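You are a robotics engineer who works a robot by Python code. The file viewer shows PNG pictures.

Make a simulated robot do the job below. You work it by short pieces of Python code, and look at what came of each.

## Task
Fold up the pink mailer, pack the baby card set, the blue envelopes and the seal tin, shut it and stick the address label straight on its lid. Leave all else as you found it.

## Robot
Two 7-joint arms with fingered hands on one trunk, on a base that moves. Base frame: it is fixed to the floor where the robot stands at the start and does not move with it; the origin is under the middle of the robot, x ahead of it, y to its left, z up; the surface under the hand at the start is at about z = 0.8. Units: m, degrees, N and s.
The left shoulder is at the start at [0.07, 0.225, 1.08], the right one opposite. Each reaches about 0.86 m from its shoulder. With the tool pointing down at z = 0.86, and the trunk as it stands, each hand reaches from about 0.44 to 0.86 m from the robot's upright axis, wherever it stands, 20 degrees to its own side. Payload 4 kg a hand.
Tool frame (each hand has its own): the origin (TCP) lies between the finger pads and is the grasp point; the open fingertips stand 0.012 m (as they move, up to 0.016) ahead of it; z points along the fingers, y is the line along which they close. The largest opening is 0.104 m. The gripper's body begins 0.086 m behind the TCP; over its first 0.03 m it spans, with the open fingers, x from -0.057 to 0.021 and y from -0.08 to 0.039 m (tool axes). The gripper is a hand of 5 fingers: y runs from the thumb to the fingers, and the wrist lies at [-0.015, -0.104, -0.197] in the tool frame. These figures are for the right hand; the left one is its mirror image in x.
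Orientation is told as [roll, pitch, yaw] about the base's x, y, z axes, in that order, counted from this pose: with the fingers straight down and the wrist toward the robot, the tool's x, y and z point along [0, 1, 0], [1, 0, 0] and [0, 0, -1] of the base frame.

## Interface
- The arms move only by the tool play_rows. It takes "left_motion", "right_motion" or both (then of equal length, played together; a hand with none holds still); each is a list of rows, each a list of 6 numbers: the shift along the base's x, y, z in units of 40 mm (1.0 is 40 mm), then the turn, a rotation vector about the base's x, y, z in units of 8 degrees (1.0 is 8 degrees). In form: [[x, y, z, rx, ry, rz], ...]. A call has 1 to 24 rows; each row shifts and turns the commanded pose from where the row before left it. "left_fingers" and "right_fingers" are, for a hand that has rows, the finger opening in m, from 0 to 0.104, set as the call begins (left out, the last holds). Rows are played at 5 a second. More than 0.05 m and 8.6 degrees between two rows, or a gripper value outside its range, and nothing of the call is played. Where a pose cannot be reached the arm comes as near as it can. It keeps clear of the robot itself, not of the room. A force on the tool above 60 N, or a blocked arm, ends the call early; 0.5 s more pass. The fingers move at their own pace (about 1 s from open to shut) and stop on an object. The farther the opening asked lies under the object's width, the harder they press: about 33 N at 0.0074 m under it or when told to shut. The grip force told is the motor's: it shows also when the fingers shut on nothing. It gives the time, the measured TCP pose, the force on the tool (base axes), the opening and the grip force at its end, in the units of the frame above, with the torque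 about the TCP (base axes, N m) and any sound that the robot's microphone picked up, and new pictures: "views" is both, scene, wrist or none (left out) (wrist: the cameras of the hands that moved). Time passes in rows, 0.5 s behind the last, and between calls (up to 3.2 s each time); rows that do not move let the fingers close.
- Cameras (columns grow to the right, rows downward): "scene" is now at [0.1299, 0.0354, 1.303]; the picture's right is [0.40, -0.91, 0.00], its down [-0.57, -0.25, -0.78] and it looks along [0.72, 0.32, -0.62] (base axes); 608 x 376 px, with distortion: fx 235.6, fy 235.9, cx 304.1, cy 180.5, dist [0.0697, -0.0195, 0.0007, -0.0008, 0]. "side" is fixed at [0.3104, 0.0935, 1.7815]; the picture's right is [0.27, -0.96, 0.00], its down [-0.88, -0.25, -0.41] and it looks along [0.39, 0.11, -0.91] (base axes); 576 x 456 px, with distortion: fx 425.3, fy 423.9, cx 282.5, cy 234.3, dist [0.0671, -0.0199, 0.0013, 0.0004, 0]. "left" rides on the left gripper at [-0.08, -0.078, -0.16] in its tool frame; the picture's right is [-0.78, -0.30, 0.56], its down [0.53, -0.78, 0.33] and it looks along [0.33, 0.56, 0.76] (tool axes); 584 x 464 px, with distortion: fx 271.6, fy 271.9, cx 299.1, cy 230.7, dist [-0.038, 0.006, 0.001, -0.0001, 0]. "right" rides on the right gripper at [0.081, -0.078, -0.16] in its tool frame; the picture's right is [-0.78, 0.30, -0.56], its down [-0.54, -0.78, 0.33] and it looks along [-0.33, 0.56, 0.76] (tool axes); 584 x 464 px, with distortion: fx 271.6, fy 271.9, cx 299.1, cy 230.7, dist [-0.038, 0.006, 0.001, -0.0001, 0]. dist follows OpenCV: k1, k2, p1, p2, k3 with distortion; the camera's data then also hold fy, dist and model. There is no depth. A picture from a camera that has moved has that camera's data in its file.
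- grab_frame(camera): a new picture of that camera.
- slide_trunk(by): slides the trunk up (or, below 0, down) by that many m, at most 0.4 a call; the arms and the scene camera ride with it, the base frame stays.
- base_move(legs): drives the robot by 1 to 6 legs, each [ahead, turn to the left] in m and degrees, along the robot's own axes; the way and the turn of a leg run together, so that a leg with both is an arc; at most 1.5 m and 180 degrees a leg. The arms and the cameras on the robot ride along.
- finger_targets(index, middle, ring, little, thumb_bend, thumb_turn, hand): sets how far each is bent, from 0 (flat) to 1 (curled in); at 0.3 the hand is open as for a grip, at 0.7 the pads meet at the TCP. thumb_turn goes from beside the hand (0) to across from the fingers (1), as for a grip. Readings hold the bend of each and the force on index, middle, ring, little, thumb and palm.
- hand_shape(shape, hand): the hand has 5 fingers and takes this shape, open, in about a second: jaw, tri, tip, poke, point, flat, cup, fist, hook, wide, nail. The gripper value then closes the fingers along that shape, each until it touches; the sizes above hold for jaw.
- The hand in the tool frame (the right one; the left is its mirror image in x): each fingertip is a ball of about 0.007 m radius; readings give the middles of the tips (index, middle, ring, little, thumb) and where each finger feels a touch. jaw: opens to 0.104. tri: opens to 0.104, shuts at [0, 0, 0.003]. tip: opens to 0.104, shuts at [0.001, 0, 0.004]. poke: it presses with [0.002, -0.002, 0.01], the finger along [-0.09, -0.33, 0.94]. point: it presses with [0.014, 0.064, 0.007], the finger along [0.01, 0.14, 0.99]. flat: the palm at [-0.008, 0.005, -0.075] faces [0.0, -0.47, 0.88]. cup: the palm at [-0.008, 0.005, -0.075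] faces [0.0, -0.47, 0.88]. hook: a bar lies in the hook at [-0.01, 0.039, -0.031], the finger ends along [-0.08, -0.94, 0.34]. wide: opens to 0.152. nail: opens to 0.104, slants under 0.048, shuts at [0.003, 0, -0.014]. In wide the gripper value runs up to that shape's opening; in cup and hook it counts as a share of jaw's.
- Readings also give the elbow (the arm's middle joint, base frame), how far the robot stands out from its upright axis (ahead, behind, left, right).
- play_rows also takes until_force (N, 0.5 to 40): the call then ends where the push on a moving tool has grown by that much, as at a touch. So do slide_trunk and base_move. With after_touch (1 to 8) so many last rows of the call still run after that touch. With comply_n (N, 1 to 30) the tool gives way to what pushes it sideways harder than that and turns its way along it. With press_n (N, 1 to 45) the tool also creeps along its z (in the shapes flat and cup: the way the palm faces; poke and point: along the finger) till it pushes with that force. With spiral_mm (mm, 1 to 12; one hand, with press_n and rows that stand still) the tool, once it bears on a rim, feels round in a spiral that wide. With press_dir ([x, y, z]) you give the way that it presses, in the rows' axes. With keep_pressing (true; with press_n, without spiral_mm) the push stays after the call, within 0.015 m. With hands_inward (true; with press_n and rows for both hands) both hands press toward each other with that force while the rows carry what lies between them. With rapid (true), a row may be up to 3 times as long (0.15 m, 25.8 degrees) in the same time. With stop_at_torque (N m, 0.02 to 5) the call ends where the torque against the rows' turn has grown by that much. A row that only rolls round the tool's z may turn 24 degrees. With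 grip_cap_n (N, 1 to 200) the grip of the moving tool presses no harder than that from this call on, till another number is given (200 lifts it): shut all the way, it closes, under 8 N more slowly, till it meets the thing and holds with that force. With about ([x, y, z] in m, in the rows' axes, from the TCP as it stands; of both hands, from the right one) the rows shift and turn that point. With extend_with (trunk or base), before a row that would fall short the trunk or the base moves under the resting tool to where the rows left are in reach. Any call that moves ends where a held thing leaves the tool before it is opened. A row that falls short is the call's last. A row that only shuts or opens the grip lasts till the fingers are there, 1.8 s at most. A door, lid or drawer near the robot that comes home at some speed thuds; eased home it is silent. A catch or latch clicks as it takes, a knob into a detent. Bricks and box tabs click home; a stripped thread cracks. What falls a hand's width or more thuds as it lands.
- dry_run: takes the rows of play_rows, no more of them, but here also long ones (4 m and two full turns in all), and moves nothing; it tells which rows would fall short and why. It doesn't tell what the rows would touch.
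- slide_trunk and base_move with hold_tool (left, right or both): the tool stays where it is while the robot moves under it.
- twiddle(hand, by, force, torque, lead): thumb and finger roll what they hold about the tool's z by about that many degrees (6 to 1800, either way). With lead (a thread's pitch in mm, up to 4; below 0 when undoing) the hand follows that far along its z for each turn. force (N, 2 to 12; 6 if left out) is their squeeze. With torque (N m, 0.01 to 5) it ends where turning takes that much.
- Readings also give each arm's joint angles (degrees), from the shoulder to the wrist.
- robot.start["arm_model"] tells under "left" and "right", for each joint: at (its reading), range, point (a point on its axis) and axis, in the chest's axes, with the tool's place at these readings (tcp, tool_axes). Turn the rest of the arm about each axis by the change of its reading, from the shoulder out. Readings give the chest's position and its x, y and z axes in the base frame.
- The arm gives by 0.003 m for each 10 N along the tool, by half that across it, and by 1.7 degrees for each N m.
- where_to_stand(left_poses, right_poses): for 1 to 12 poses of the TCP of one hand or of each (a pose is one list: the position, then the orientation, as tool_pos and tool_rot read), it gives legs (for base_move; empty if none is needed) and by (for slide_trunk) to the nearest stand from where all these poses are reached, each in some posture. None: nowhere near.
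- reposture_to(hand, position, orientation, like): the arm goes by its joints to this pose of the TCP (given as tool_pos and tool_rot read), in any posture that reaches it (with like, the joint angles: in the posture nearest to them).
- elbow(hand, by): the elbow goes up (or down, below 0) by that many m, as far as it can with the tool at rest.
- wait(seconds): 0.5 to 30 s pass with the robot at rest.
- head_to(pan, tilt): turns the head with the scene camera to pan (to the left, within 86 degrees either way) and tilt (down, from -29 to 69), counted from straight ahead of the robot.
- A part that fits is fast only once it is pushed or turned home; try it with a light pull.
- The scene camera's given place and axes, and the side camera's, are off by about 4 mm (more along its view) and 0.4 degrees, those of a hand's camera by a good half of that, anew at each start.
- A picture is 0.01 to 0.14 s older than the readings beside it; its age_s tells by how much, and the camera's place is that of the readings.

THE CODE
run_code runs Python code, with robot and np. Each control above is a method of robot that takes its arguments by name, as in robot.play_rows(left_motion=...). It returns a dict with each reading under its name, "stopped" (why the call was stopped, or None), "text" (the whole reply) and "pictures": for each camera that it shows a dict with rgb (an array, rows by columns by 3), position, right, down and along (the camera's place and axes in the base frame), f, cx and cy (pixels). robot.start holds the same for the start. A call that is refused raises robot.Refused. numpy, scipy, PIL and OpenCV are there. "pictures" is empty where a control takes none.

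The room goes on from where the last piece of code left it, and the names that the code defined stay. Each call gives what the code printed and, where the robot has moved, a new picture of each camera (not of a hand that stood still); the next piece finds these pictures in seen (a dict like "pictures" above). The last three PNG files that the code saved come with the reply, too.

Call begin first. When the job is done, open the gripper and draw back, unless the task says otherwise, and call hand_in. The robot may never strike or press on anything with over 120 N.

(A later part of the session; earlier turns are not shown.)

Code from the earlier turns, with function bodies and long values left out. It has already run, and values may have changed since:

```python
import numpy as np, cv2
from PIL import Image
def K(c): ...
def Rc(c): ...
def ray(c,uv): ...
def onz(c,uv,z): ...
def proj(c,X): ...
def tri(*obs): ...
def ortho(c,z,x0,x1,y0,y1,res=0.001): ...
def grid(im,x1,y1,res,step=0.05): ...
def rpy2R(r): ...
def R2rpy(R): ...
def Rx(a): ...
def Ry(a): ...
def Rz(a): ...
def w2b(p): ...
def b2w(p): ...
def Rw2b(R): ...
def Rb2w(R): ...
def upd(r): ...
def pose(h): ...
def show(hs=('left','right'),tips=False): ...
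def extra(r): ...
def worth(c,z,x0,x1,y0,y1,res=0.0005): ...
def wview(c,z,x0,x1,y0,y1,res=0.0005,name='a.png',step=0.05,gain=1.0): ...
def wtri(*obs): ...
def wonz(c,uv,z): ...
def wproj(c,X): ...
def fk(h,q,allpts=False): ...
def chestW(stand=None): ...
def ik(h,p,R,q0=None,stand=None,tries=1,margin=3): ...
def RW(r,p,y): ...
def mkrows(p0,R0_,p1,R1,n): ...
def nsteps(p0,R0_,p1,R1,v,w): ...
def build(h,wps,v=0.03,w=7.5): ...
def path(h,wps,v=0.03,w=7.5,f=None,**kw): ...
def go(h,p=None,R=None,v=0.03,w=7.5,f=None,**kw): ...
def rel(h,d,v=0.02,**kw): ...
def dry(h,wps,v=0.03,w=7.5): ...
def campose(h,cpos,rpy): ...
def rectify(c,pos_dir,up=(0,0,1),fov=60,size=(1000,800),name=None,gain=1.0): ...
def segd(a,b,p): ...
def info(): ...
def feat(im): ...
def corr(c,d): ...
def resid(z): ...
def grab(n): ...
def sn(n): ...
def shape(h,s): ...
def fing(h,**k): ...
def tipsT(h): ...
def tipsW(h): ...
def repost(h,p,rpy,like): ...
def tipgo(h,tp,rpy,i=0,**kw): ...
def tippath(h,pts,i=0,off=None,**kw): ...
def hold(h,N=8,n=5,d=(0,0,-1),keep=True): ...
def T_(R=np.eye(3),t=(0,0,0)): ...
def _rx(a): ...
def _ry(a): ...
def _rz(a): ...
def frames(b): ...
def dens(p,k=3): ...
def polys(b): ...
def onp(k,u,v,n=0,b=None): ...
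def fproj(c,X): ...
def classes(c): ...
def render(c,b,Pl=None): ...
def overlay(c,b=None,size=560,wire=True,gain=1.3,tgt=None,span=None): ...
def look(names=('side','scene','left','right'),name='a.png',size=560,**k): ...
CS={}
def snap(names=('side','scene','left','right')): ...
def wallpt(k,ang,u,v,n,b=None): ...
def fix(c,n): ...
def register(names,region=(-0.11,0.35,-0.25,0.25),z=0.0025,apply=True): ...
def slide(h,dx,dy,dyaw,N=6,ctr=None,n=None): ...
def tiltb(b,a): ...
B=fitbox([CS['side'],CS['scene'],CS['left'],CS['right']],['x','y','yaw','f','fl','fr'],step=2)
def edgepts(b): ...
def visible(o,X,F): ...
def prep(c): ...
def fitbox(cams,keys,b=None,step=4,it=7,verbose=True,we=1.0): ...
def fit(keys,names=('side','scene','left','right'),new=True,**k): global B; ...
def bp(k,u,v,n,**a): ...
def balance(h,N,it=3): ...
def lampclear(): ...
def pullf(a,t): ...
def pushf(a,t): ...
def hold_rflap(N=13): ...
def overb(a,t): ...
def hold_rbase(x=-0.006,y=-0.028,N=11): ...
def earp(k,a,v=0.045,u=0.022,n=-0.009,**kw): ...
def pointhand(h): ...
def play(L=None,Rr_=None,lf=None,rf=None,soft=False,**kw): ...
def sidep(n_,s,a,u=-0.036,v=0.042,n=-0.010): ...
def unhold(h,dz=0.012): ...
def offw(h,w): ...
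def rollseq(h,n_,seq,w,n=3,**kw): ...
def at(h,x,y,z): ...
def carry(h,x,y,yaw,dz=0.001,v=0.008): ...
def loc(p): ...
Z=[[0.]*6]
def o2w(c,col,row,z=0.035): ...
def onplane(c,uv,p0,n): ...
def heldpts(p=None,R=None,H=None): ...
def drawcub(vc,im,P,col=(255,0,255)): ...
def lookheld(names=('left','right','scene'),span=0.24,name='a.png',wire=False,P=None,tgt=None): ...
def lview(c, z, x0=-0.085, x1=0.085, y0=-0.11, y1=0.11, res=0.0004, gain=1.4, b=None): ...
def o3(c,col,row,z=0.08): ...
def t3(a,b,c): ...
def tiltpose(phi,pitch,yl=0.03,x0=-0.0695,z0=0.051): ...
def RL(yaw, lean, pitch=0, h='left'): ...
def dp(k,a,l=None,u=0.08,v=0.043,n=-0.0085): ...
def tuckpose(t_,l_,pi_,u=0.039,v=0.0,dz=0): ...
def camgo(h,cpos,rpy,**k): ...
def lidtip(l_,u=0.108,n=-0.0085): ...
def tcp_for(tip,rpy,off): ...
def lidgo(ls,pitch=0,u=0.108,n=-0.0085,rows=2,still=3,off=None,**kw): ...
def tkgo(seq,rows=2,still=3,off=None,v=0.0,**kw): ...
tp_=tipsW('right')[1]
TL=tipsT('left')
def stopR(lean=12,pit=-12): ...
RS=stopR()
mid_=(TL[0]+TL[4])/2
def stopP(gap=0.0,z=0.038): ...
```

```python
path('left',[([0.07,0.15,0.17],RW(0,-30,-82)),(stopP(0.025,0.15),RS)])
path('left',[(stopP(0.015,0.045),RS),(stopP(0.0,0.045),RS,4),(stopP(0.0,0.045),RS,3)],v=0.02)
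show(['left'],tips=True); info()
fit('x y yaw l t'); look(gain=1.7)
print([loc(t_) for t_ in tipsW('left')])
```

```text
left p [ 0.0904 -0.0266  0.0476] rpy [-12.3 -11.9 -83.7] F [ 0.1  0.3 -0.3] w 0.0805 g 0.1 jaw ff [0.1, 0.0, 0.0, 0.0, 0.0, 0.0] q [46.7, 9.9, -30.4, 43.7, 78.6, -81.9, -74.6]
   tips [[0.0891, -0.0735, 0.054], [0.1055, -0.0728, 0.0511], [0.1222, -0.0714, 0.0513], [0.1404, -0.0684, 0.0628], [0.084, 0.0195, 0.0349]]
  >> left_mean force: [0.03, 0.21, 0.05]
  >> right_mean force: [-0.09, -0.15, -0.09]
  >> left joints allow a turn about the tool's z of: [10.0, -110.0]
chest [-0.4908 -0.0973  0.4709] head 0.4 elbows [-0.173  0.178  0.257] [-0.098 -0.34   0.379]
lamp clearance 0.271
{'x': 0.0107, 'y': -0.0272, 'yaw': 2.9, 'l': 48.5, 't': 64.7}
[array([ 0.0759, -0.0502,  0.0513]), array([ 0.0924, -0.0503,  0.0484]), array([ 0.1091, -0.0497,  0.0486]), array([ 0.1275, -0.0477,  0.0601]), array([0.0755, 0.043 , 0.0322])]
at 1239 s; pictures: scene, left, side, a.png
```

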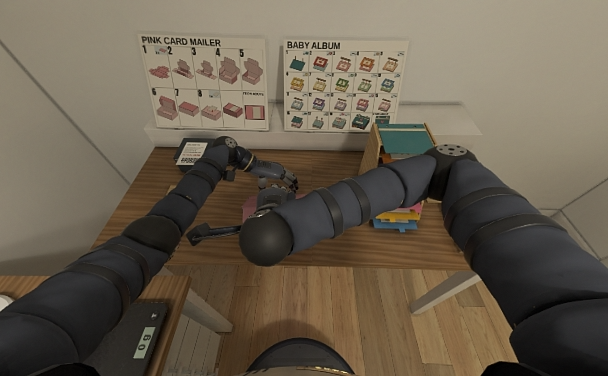

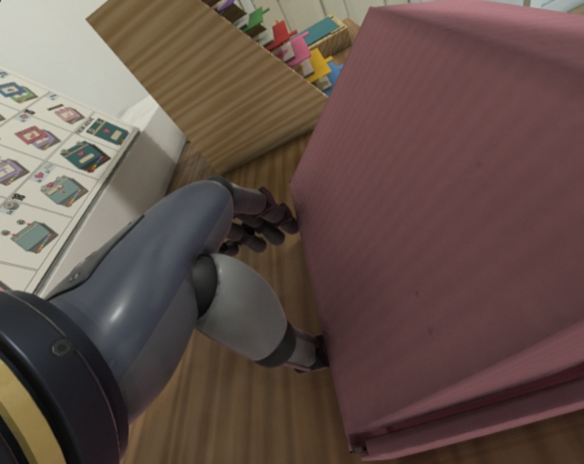

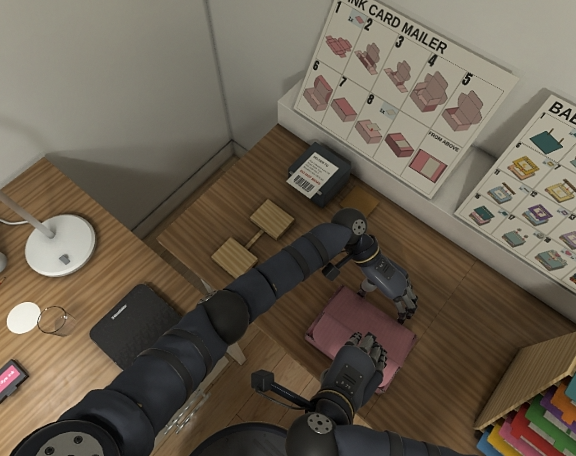

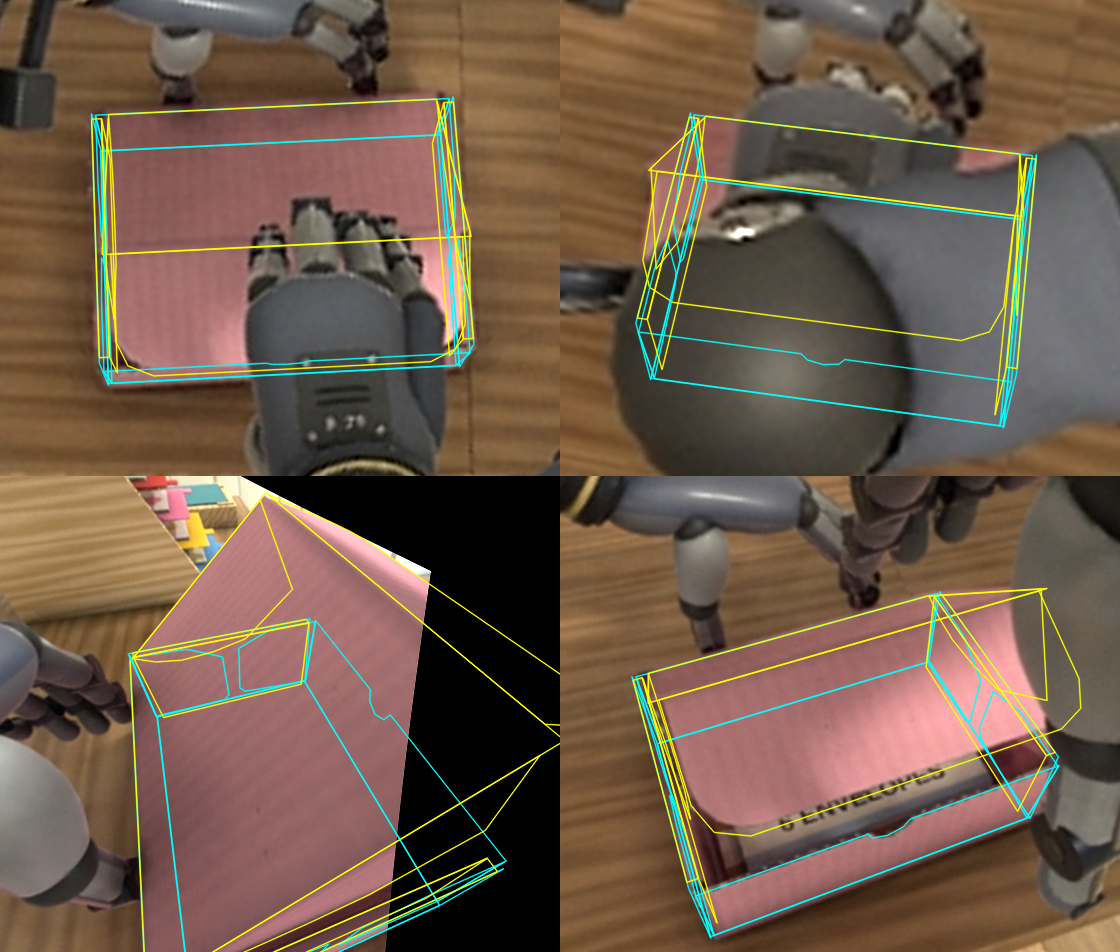

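```python
from scipy.optimize import brentq
play(Rr_=Z*5,rf=0.04)
TR=tipsT('right'); print(TR)
FI=(TR[0]+TR[1])/2; FI[0]=0; TH=TR[4].copy(); TH[0]=0
def vpose(l_,t_,uf=0.106,nf=-0.0093,nt=-0.0093,verbose=False):
    Fi=bp('l',uf,0,nf,l=l_); D=np.linalg.norm(FI-TH)
    d=brentq(lambda d:np.linalg.norm(bp('t',d,0,nt,l=l_,t=t_)-Fi)-D,0.0,0.08)
    T=bp('t',d,0,nt,l=l_,t=t_); a=loc(Fi)-loc(T)
    pit=-(np.degrees(np.arctan2(a[2],a[0]))-np.degrees(np.arctan2(-(FI-TH)[2],(FI-TH)[1])))
    r_=[0,pit,B['yaw']]
    p=Fi-RW(*r_)@FI
    if verbose: print(l_,t_,'d',round(d,4),'pitch',round(pit,1),'tcp',p,'thumb',loc(p+RW(*r_)@TH),'tip',loc(bp('t',0.0595,0,0,l=l_,t=t_)))
    return p,r_
for l_,t_ in [(48,65),(52,75),(56,88),(59,99),(59,105),(64,105),(70,100),(73,97)]: vpose(l_,t_,verbose=True)
```

```text
[[ 0.006   0.0271  0.0042]
 [-0.0112  0.0273  0.0042]
 [-0.0269  0.0281  0.0003]
 [-0.0422  0.0292 -0.012 ]
 [ 0.0006 -0.0282  0.0026]]
48 65 d 0.0293 pitch 5.2 tcp [-0.0223 -0.0288  0.151 ] thumb [-0.0614 -0.      0.1482] tip [-0.0856  0.      0.1279]
52 75 d 0.0309 pitch -5.2 tcp [-0.0283 -0.0291  0.1408] thumb [-0.0669 -0.      0.133 ] tip [-0.0842  0.      0.1083]
56 88 d 0.034 pitch -18.5 tcp [-0.0328 -0.0293  0.1288] thumb [-0.0695  0.      0.1147] tip [-0.077   0.      0.0886]
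59 99 d 0.0377 pitch -30.6 tcp [-0.0346 -0.0294  0.1189] thumb [-0.0684 -0.      0.0996] tip [-0.0679  0.      0.0758]
59 105 d 0.04 pitch -36.0 tcp [-0.0336 -0.0294  0.1165] thumb [-0.0656  0.      0.0951] tip [-0.0621  0.      0.0738]
64 105 d 0.04 pitch -41.0 tcp [-0.0375 -0.0296  0.1067] thumb [-0.0679  0.      0.0835] tip [-0.0624  0.      0.0626]
70 100 d 0.038 pitch -42.4 tcp [-0.0423 -0.0298  0.0962] thumb [-0.0722  0.      0.0726] tip [-0.0668  0.      0.0498]
73 97 d 0.0369 pitch -42.8 tcp [-0.0445 -0.0299  0.091 ] thumb [-0.0742 -0.      0.0672] tip [-0.0689  0.      0.0434]
at 1242 s; pictures: scene, right, side
```

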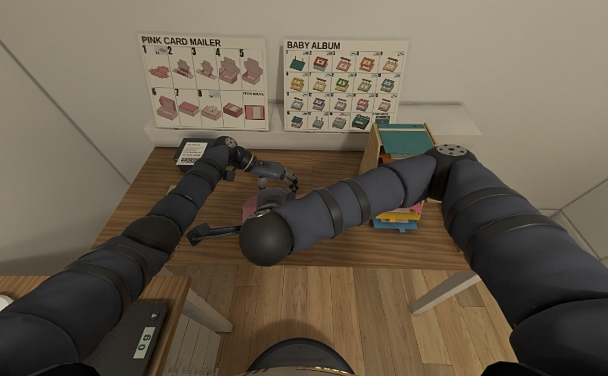

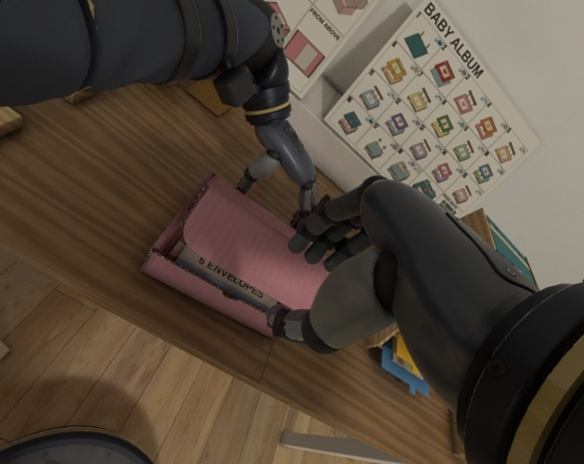

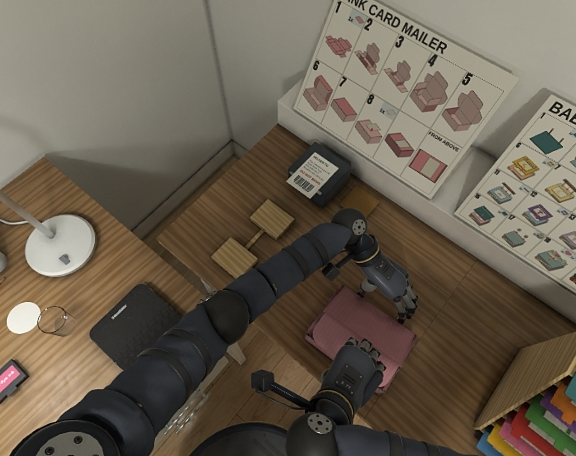

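```python
def vpose(l_,t_,d=0.033,nf=-0.0093,nt=-0.0093,verbose=False):
    T=bp('t',d,0,nt,l=l_,t=t_); D=np.linalg.norm(FI-TH)
    uf=brentq(lambda uf:np.linalg.norm(bp('l',uf,0,nf,l=l_)-T)-D,0.05,0.1305)
    Fi=bp('l',uf,0,nf,l=l_); a=loc(Fi)-loc(T)
    pit=-(np.degrees(np.arctan2(a[2],a[0]))-np.degrees(np.arctan2(-(FI-TH)[2],(FI-TH)[1])))
    r_=[0,pit,B['yaw']]
    p=Fi-RW(*r_)@FI
    if verbose: print(l_,t_,'uf',round(uf,4),'pitch',round(pit,1),'tcp',p,'thumb',loc(p+RW(*r_)@TH),'tip',loc(bp('t',0.0595,0,0,l=l_,t=t_)))
    return p,r_
B.update(x=0.0108,y=-0.0277,yaw=3.0)
SQ=[(48,66),(51,74),(54,82),(56,90),(58,97)]
for s_ in SQ+[(58,105),(64,105),(71,100)]: vpose(*s_,verbose=True)
p_,r_=vpose(48,66)
dry('right',[(p_+[0,0,0.03],r_)]+[vpose(*s_) for s_ in SQ+[(58,105),(64,105),(71,100)]])
path('right',[(p_+[0,0,0.045],r_),(p_+[0,0,0.004],r_,4)])
show(['right'])
snap(); look(gain=1.7)
```

```text
48 66 uf 0.11 pitch 0.3 tcp [-0.0256 -0.0296  0.1514] thumb [-0.0647 -0.      0.1462] tip [-0.0851 -0.      0.1269]
51 74 uf 0.1086 pitch -6.6 tcp [-0.029  -0.0298  0.1431] thumb [-0.0676 -0.      0.1346] tip [-0.084  -0.      0.1118]
54 82 uf 0.1067 pitch -12.9 tcp [-0.0312 -0.0299  0.1348] thumb [-0.069   0.      0.1232] tip [-0.0807 -0.      0.0977]
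56 90 uf 0.104 pitch -17.4 tcp [-0.0312 -0.0299  0.1282] thumb [-0.0682 -0.      0.1146] tip [-0.0753  0.      0.0874]
58 97 uf 0.101 pitch -20.8 tcp [-0.0306 -0.0299  0.1221] thumb [-0.0668  0.      0.107 ] tip [-0.0696 -0.      0.079 ]
58 105 uf 0.0967 pitch -21.5 tcp [-0.0269 -0.0297  0.1196] thumb [-0.063  -0.      0.1041] tip [-0.0619  0.      0.0761]
64 105 uf 0.0967 pitch -27.5 tcp [-0.0318 -0.0299  0.1084] thumb [-0.0665 -0.      0.0904] tip [-0.0624  0.      0.0626]
71 100 uf 0.0995 pitch -34.2 tcp [-0.0388 -0.0303  0.0959] thumb [-0.0715 -0.      0.0751] tip [-0.0665 -0.      0.0475]
every row is in reach
right fingertips at the last pose, as now bent (base frame): [[0.5, -0.015, 0.908], [0.494, -0.031, 0.908], [0.487, -0.045, 0.911], [0.476, -0.058, 0.923], [0.455, -0.004, 0.878]]
right p [-0.0305 -0.0307  0.1557] rpy [-0.2  0.1  3.1] F [0.1 0.3 0.5] w 0.0383 g 0.1 jaw ff [0.1, 0.0, 0.1, 0.1, 0.0, 0.1] q [71.3, 10.4, -93.5, 107.4, 33.7, -92.4, 94.4]
  >> right joints allow a turn about the tool's z of: [90.0, -240.0]
at 1243 s; pictures: scene, right, side, a.png
```

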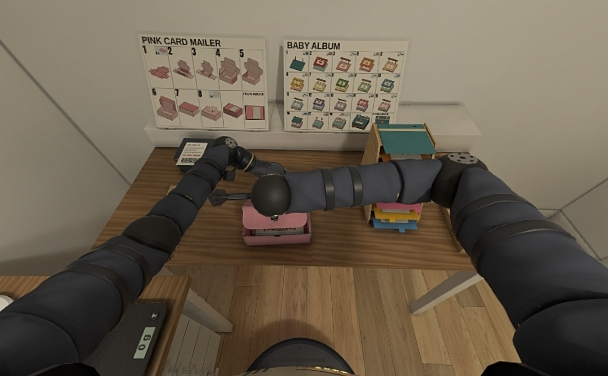

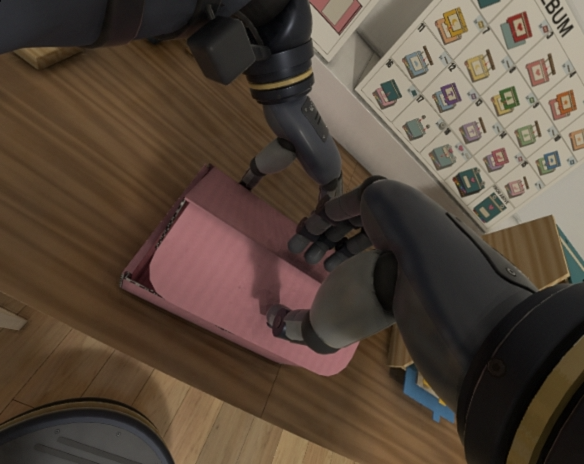

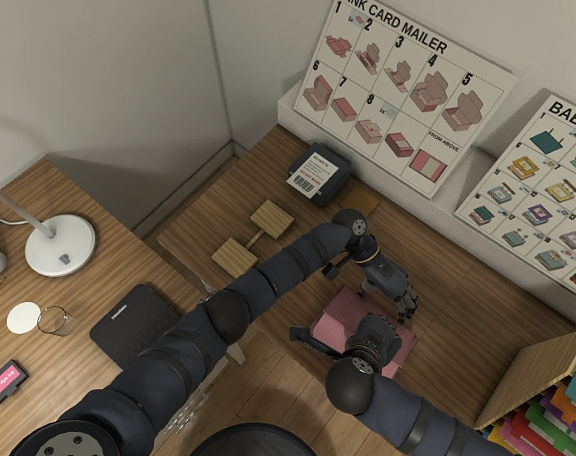

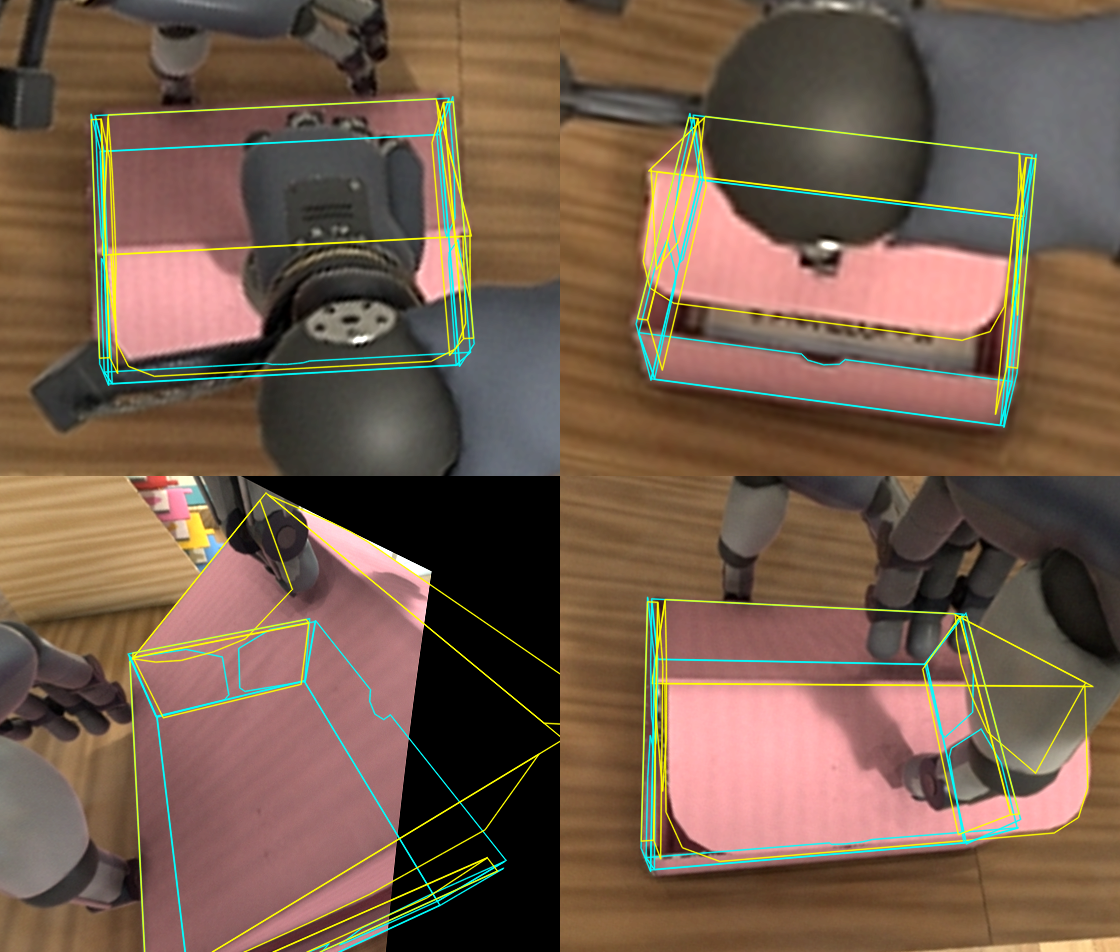

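```python
go('right',p_+[0,0,0.002],r_); print(pose('right')[0]-p_)
wp=[vpose(*s_)+(2,) for s_ in SQ]
path('right',wp+[wp[-1][:2]+(2,)])
show(['left','right']); print(pose('right')[0]-wp[-1][0])
B.update(l=58,t=97)
fit('x y yaw l t f'); look(gain=1.5)
print([loc(t_) for t_ in tipsW('right')[[0,1,4]]])
```

```text
[ 0.0015 -0.0001  0.002 ]
left p [ 0.0905 -0.0267  0.0479] rpy [-12.3 -11.9 -83.7] F [0.9 0.1 0.2] w 0.0805 g 0.0 jaw ff [0.3, 0.0, 0.0, 0.0, 0.2, 0.0] q [46.8, 9.9, -30.4, 43.6, 78.6, -81.9, -74.7]
right p [-0.0326 -0.0305  0.1224] rpy [ -0.1 -20.9   2.7] F [-1.7 -0.1  0.7] w 0.0382 g 0.2 jaw ff [0.0, 0.0, 0.0, 0.0, 1.6, 0.0] q [67.6, 7.4, -108.6, 109.7, 6.3, -97.7, 108.4]
  >> left_mean force: [0.58, -0.33, 0.0]
  >> left_touch: [[-0.0116, 0.0473, 0.004], -, -, -, -]
  >> right_mean force: [-1.28, 0.41, 0.58]
  >> right_touch: [-, -, -, -, [-0.0001, -0.0257, 0.0091]]
  >> right joints allow a turn about the tool's z of: [30.0, -110.0]
[-0.002  -0.0006  0.0003]
{'x': 0.0134, 'y': -0.027, 'yaw': 2.7, 'l': 60.8, 't': 83.8, 'f': 84.1}
[array([-0.0193,  0.0047,  0.1254]), array([-0.0191, -0.0125,  0.1255]), array([-0.0706, -0.0011,  0.1069])]
at 1247 s; pictures: scene, right, side, a.png
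```

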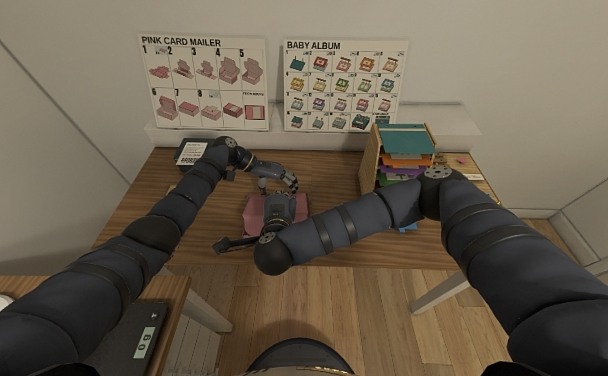

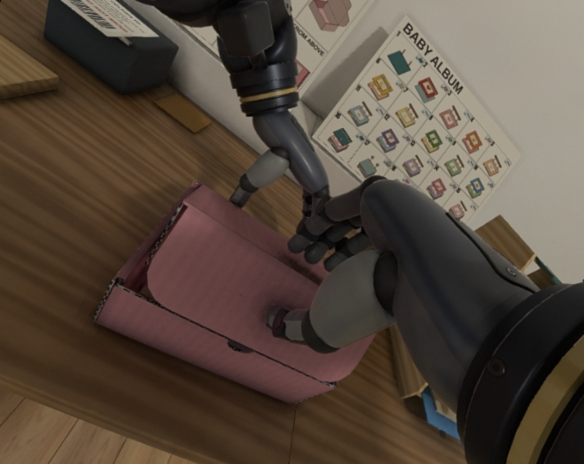

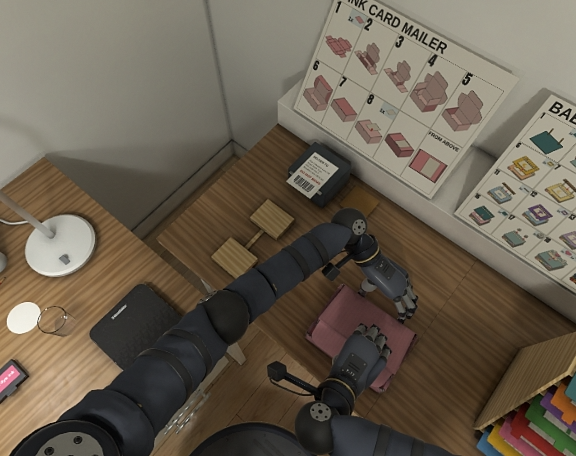

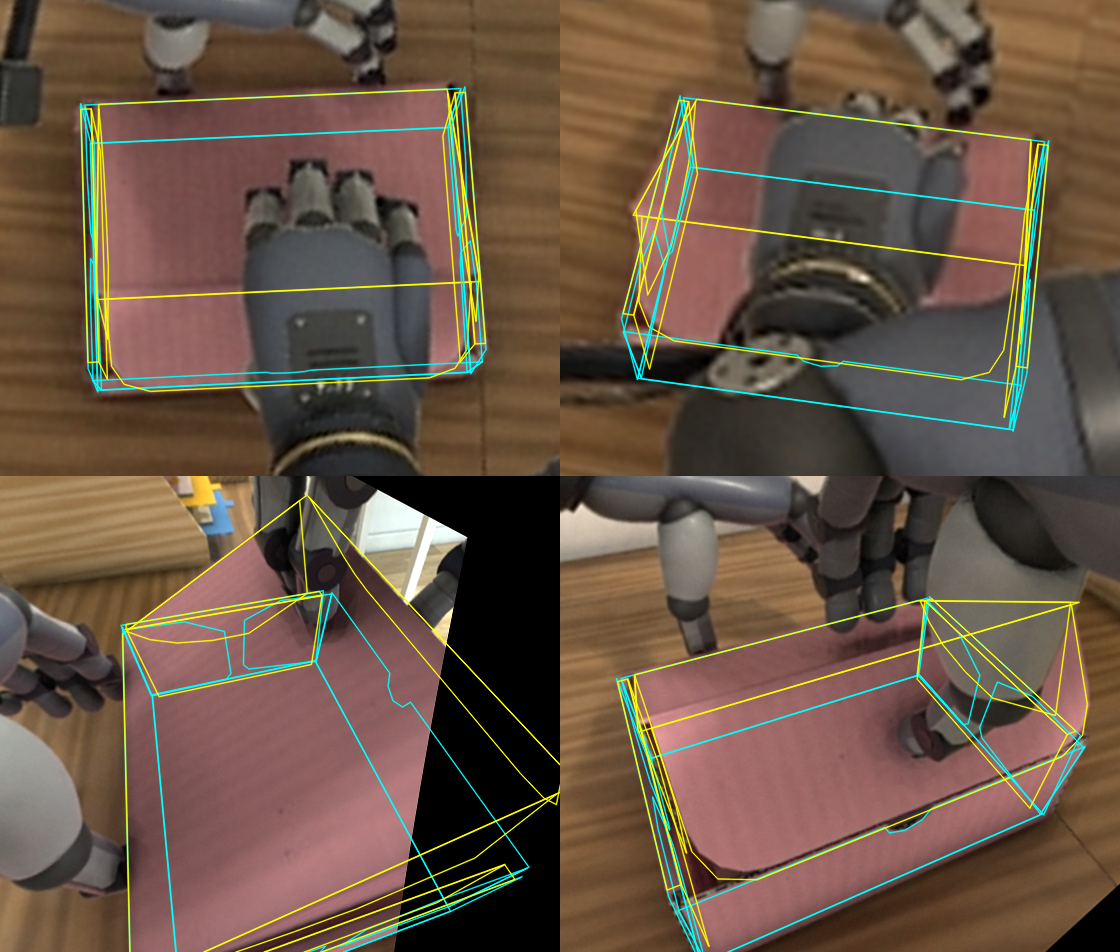

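```python
c=CS['right']
def two(c,b,tgt,span,size=900,gain=1.8,name='a.png'):
    a=overlay(c,b,size=size,gain=gain,tgt=tgt,span=span,wire=False); w_=overlay(c,b,size=size,gain=gain,tgt=tgt,span=span)
    Image.fromarray(np.hstack([a,w_])).save(name)
th=tipsW('right')[4]
def t_from_thumb(l_,n=-0.008):
    def f(t_):
        o=bp('t',0,0,0,l=l_,t=t_); nn=bp('t',0,0,1,l=l_,t=t_)-o; return (th-o)@nn-n
    return brentq(f,60,125)
print([(l_,round(t_from_thumb(l_),1)) for l_ in (56,57,58,59,60,61,62)])
b=dict(B); b.update(l=58.5,t=t_from_thumb(58.5),f=85.5)
two(c,b,at('r',-0.05,0.04,0.09),0.16,size=800)
```

```text
[(56, 91.4), (57, 90.4), (58, 89.4), (59, 88.3), (60, 87.2), (61, 85.9), (62, 84.5)]
at 1247 s; pictures: a.png
```

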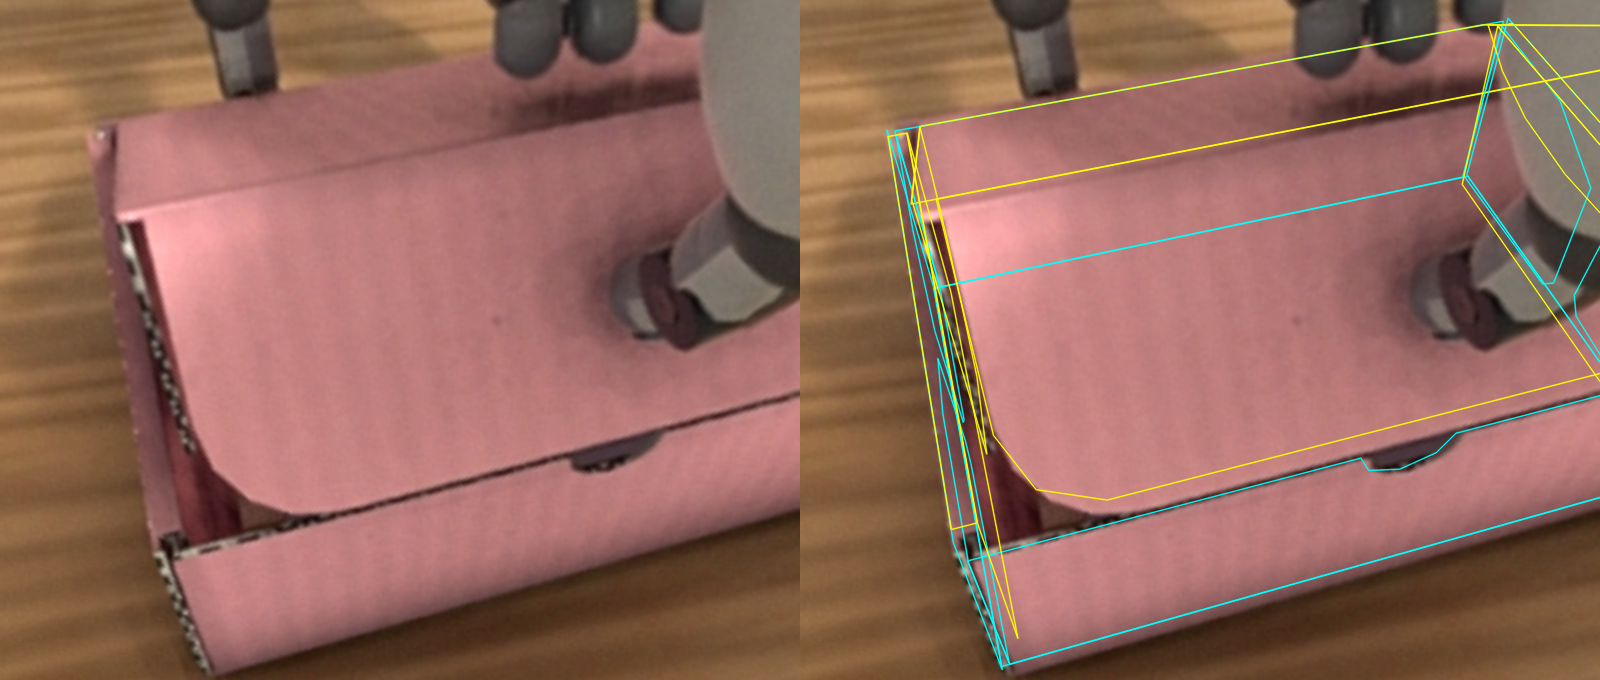

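```python
B.update(x=0.0134,y=-0.027,yaw=2.7,f=85.5)
kw_=dict(d=0.032,nt=-0.0065,nf=-0.008)
wp=[vpose(59.5,93,**kw_)+(2,),vpose(59.5,100,**kw_)+(3,)]
path('right',wp)
show(['left','right']); print(pose('right')[0]-wp[-1][0])
snap(); th=tipsW('right')[4]; print(loc(th))
print([(l_,round(t_from_thumb(l_),1)) for l_ in (57,58,59,60,61,62)])
b=dict(B); b.update(l=60,t=t_from_thumb(60))
two(CS['right'],b,at('r',-0.05,0.04,0.09),0.16,size=800)
```

```text
left p [ 0.0907 -0.0266  0.048 ] rpy [-12.3 -12.  -83.7] F [1.8 0.7 0.1] w 0.0817 g 0.0 jaw ff [1.0, 0.0, 0.1, 0.0, 1.1, 0.1] q [46.8, 9.8, -30.4, 43.5, 78.7, -81.9, -74.7]
right p [-0.0234 -0.0275  0.1165] rpy [  0.1 -18.5   2.8] F [-3.2  0.1  1.1] w 0.0401 g 0.0 jaw ff [0.0, 0.0, 0.1, 0.0, 2.7, 0.0] q [67.6, 8.0, -107.0, 107.5, 8.7, -94.3, 106.7]
  >> left_touch: [[-0.0118, 0.0473, 0.0033], -, -, -, [-0.0061, -0.0476, 0.0033]]
  >> right_touch: [-, -, -, -, [-0.0003, -0.0232, 0.0068]]
  >> right joints allow a turn about the tool's z of: [70.0, -110.0]
[0.0008 0.0013 0.0001]
[-0.0629  0.0011  0.1023]
[(57, 104.1), (58, 104.0), (59, 103.9), (60, 103.9), (61, 104.0), (62, 104.2)]
at 1248 s; pictures: scene, right, side, a.png
```

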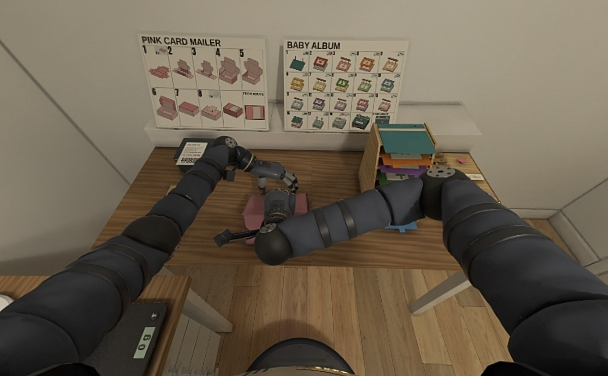

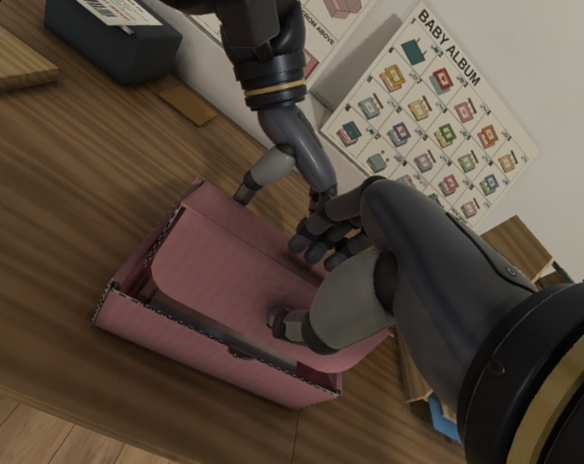

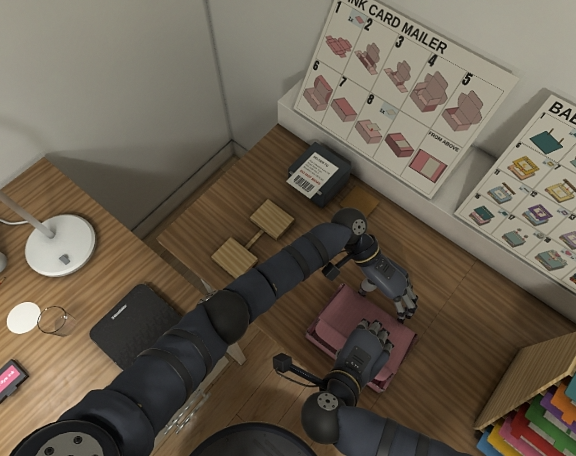

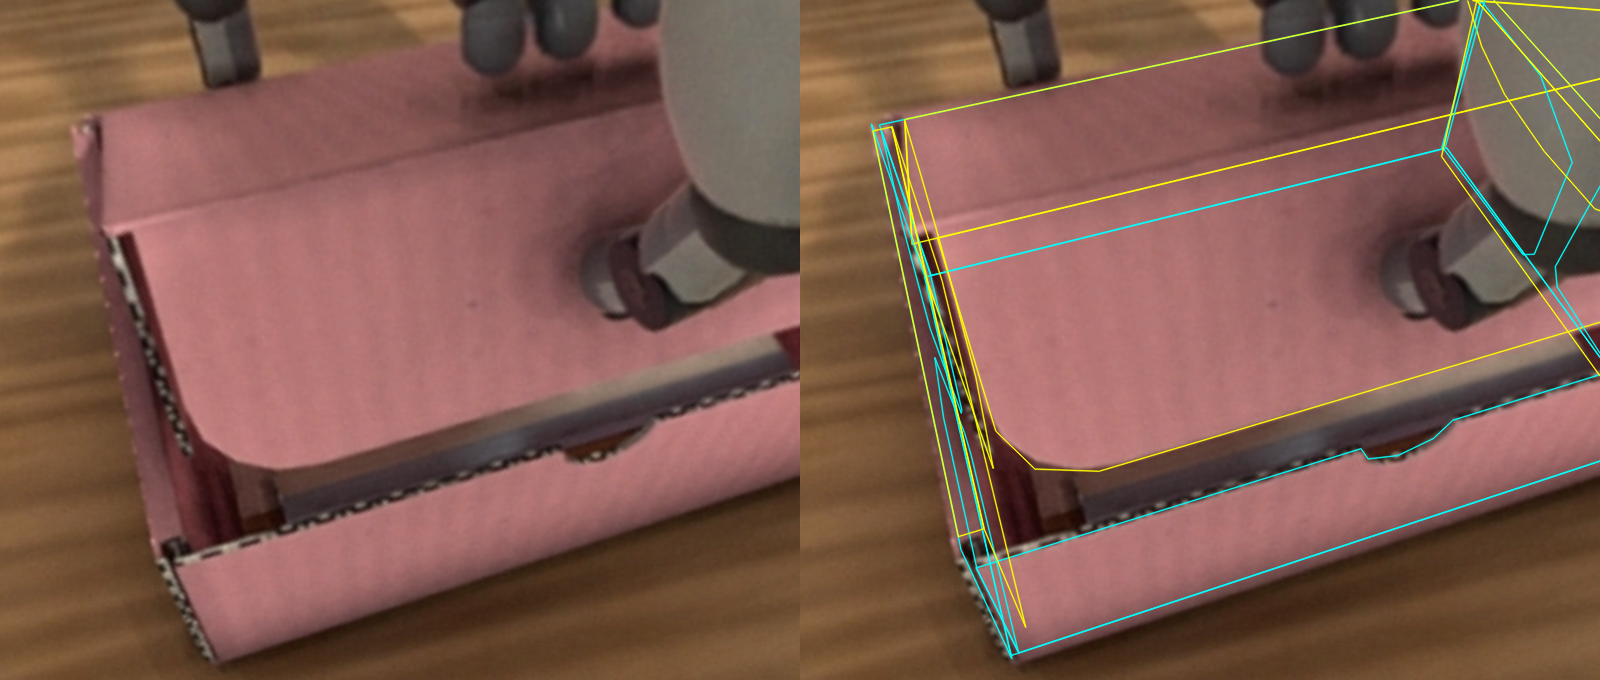

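```python
wp=[vpose(62,100.5,**kw_)+(2,),vpose(65,100,**kw_)+(2,),vpose(68,98,**kw_)+(2,),vpose(70,95.5,**kw_)+(2,)]
path('right',wp,until_force=5,soft=True)
show(['left','right']); print(pose('right')[0]-wp[-1][0])
snap(); th=tipsW('right')[4]; print(loc(th))
b=dict(B); b.update(l=69,t=t_from_thumb(69)); print(b['t'])
two(CS['right'],b,at('r',-0.05,0.03,0.08),0.18,size=800)
```

```text
left p [ 0.0907 -0.0266  0.0477] rpy [-12.3 -12.  -83.7] F [ 1.5  0.  -0.2] w 0.0789 g 0.0 jaw ff [0.6, 0.0, 0.1, 0.0, 1.2, 0.0] q [46.8, 9.9, -30.3, 43.6, 78.7, -81.9, -74.7]
right p [-0.033  -0.0293  0.0974] rpy [ -0.3 -28.3   2.5] F [-1.5  0.6  0.1] w 0.0404 g 0.1 jaw ff [0.0, 0.1, 0.1, 0.0, 1.9, 0.1] q [64.2, 5.1, -114.8, 105.6, -4.0, -99.8, 112.9]
  >> left_touch: [[-0.0117, 0.0473, 0.0041], -, -, -, [-0.0068, -0.0484, 0.0043]]
  >> right_touch: [-, -, -, -, [-0.0002, -0.0228, 0.0068]]
  >> right joints allow a turn about the tool's z of: [30.0, -120.0]
[ 0.0008 -0.0001 -0.0001]
[-0.0702 -0.0002  0.0789]
99.5418451534476
at 1251 s; pictures: scene, right, side, a.png
```

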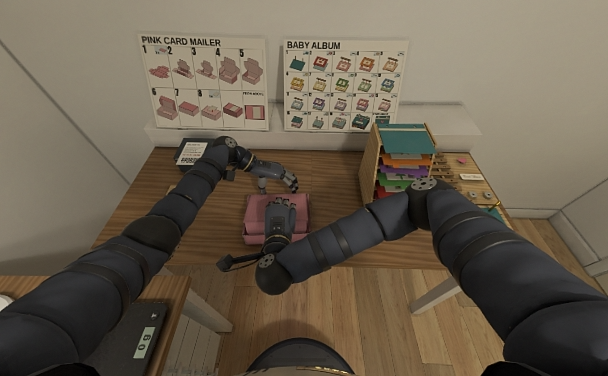

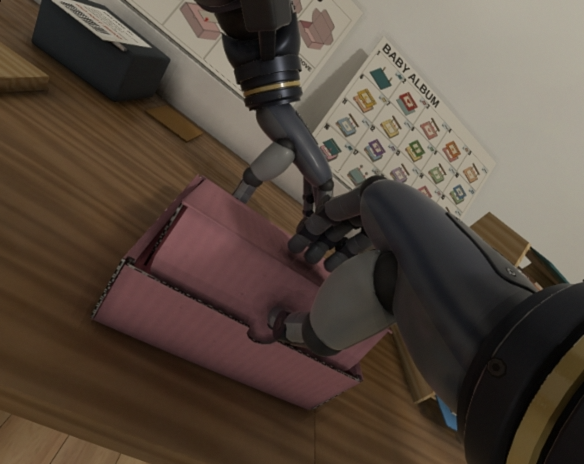

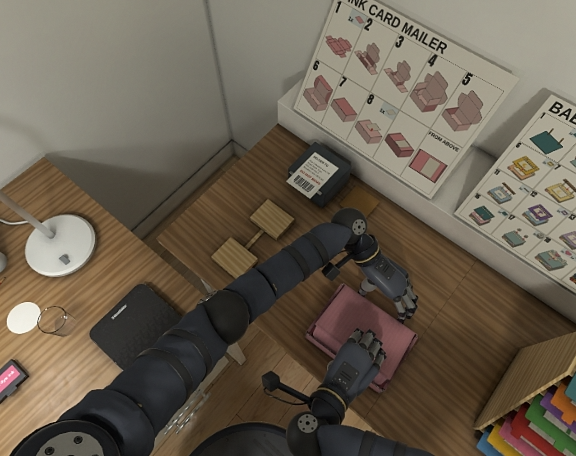

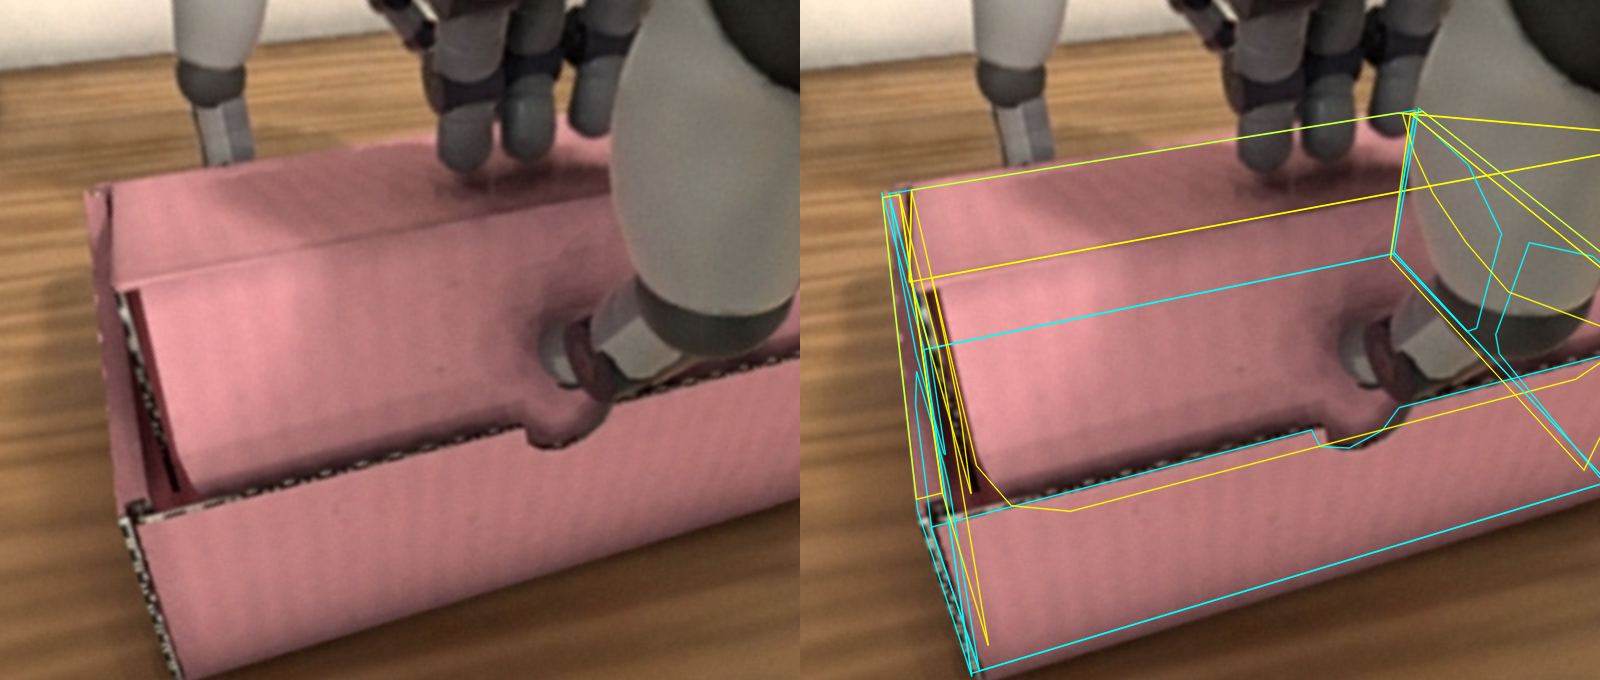

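```python
B.update(x=0.0138)
def lidp(l_,pi_,u=0.102,n=-0.008):
    r_=[0,pi_,B['yaw']]; return (bp('l',u,0,n,l=l_)-RW(*r_)@FI,r_)
print(loc(tipsW('right')[1]), loc(bp('l',0.102,0,-0.008,l=70)))
wp=[lidp(70.5,-20)+(3,),lidp(72,-10)+(3,),lidp(77,-5,u=0.104)+(3,),lidp(82,-2,u=0.106)+(3,)]
path('right',wp,until_force=8,soft=True)
play(Rr_=Z*3)
show(['left','right'])
B.update(l=82,t=95)
fit('x y yaw l f'); look(gain=1.5)
```

```text
[-0.0209 -0.0114  0.104 ] [-0.0269 -0.      0.1062]
left p [ 0.0906 -0.0267  0.0477] rpy [-12.3 -11.9 -83.7] F [-0.1  0.9 -0.1] w 0.0774 g 0.0 jaw ff [0.0, 0.0, 0.1, 0.1, 0.0, 0.0] q [46.8, 9.8, -30.4, 43.4, 78.6, -81.8, -74.9]
right p [-0.0505 -0.0307  0.0932] rpy [ 0.5 -2.1  2.7] F [-0.1 -0.   0.2] w 0.0402 g 0.1 jaw ff [0.0, 0.0, 0.0, 0.0, 0.1, 0.1] q [66.0, 9.5, -101.5, 106.1, 24.0, -89.3, 101.4]
  >> left_mean force: [0.02, 0.13, -0.35]
  >> right_mean force: [0.07, 0.09, 0.39]
  >> right joints allow a turn about the tool's z of: [90.0, -80.0]
{'x': 0.0122, 'y': -0.0274, 'yaw': 2.6, 'l': 82.2, 'f': 123.4}
at 1254 s; pictures: scene, right, side, a.png
```

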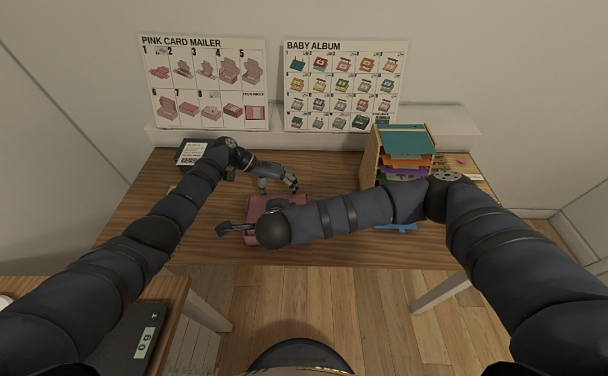

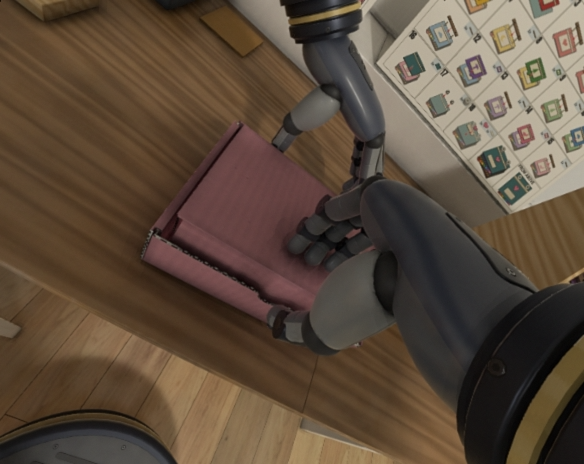

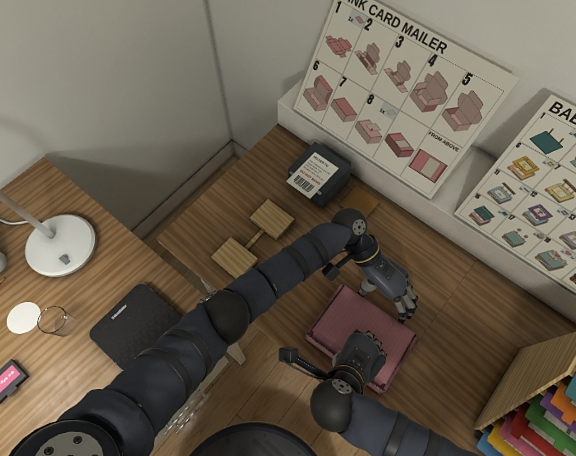

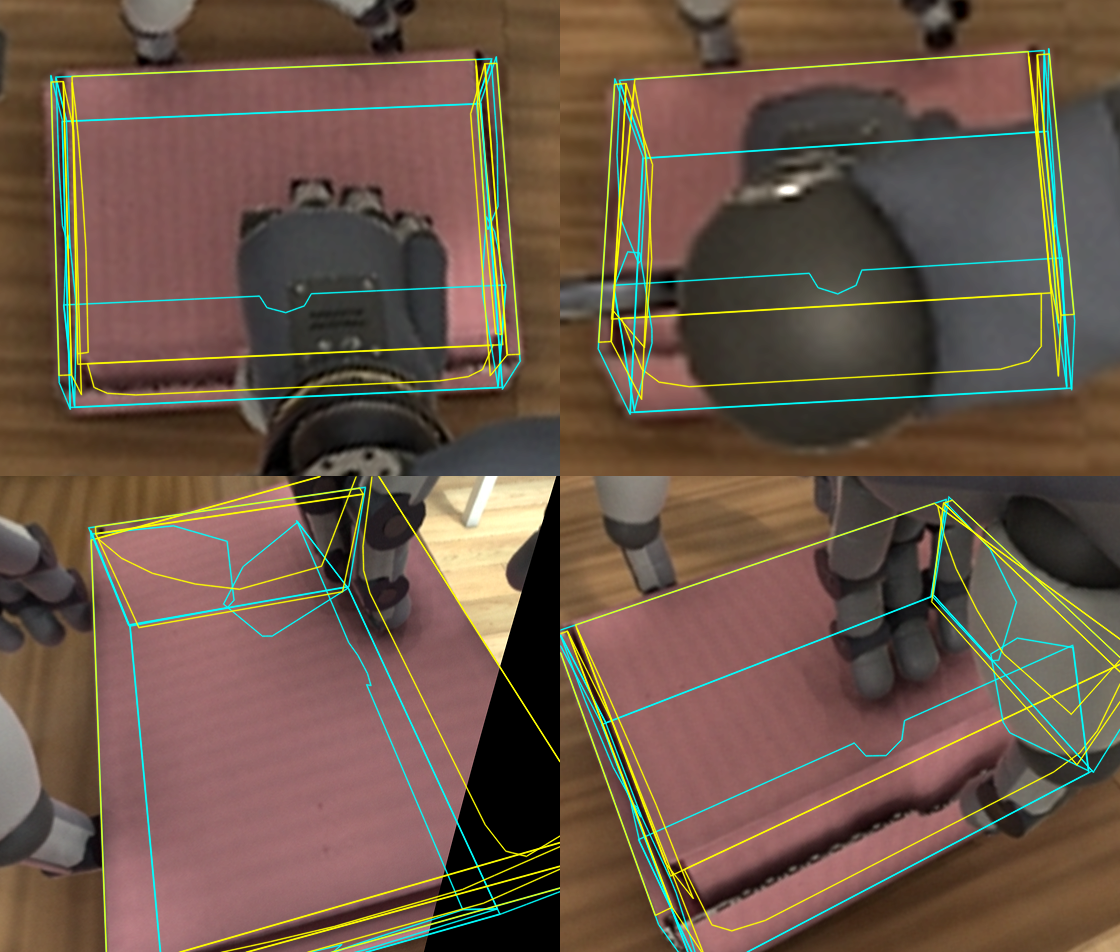

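```python
B.update(f=85,x=0.0138)
wp=[lidp(86,0,u=0.108)+(3,),lidp(90,0,u=0.108)+(4,),lidp(93,0,u=0.108)+(4,)]
path('right',wp,until_force=4,soft=True)
play(Rr_=Z*3)
show(['left','right']); print(loc(tipsW('right')[1]))
B.update(l=90,t=90)
fit('x y yaw'); look(gain=1.5,wire=False)
```

```text
left p [ 0.0904 -0.0269  0.0478] rpy [-12.3 -11.9 -83.7] F [0.4 1.  0. ] w 0.0774 g 0.1 jaw ff [0.2, 0.0, 0.1, 0.0, 0.0, 0.0] q [46.8, 9.8, -30.4, 43.3, 78.6, -81.8, -74.9]
right p [-0.056  -0.0309  0.0735] rpy [-0.4 -0.4  2.7] F [ 0.9 -0.3  3. ] w 0.041 g 0.0 jaw ff [3.0, 0.0, 0.0, 0.0, 0.0, 0.1] q [64.2, 9.0, -102.0, 103.9, 24.1, -88.2, 100.8]
  >> left_mean force: [0.17, 0.16, 0.33]
  >> right_mean force: [-0.18, -0.58, 3.3]
  >> right_touch: [[0.0103, 0.0278, 0.0112], -, -, -, -]
  >> right joints allow a turn about the tool's z of: [90.0, -80.0]
[-0.043  -0.0114  0.0665]
{'x': 0.0125, 'y': -0.0275, 'yaw': 2.8}
at 1257 s; pictures: scene, right, side, a.png
```

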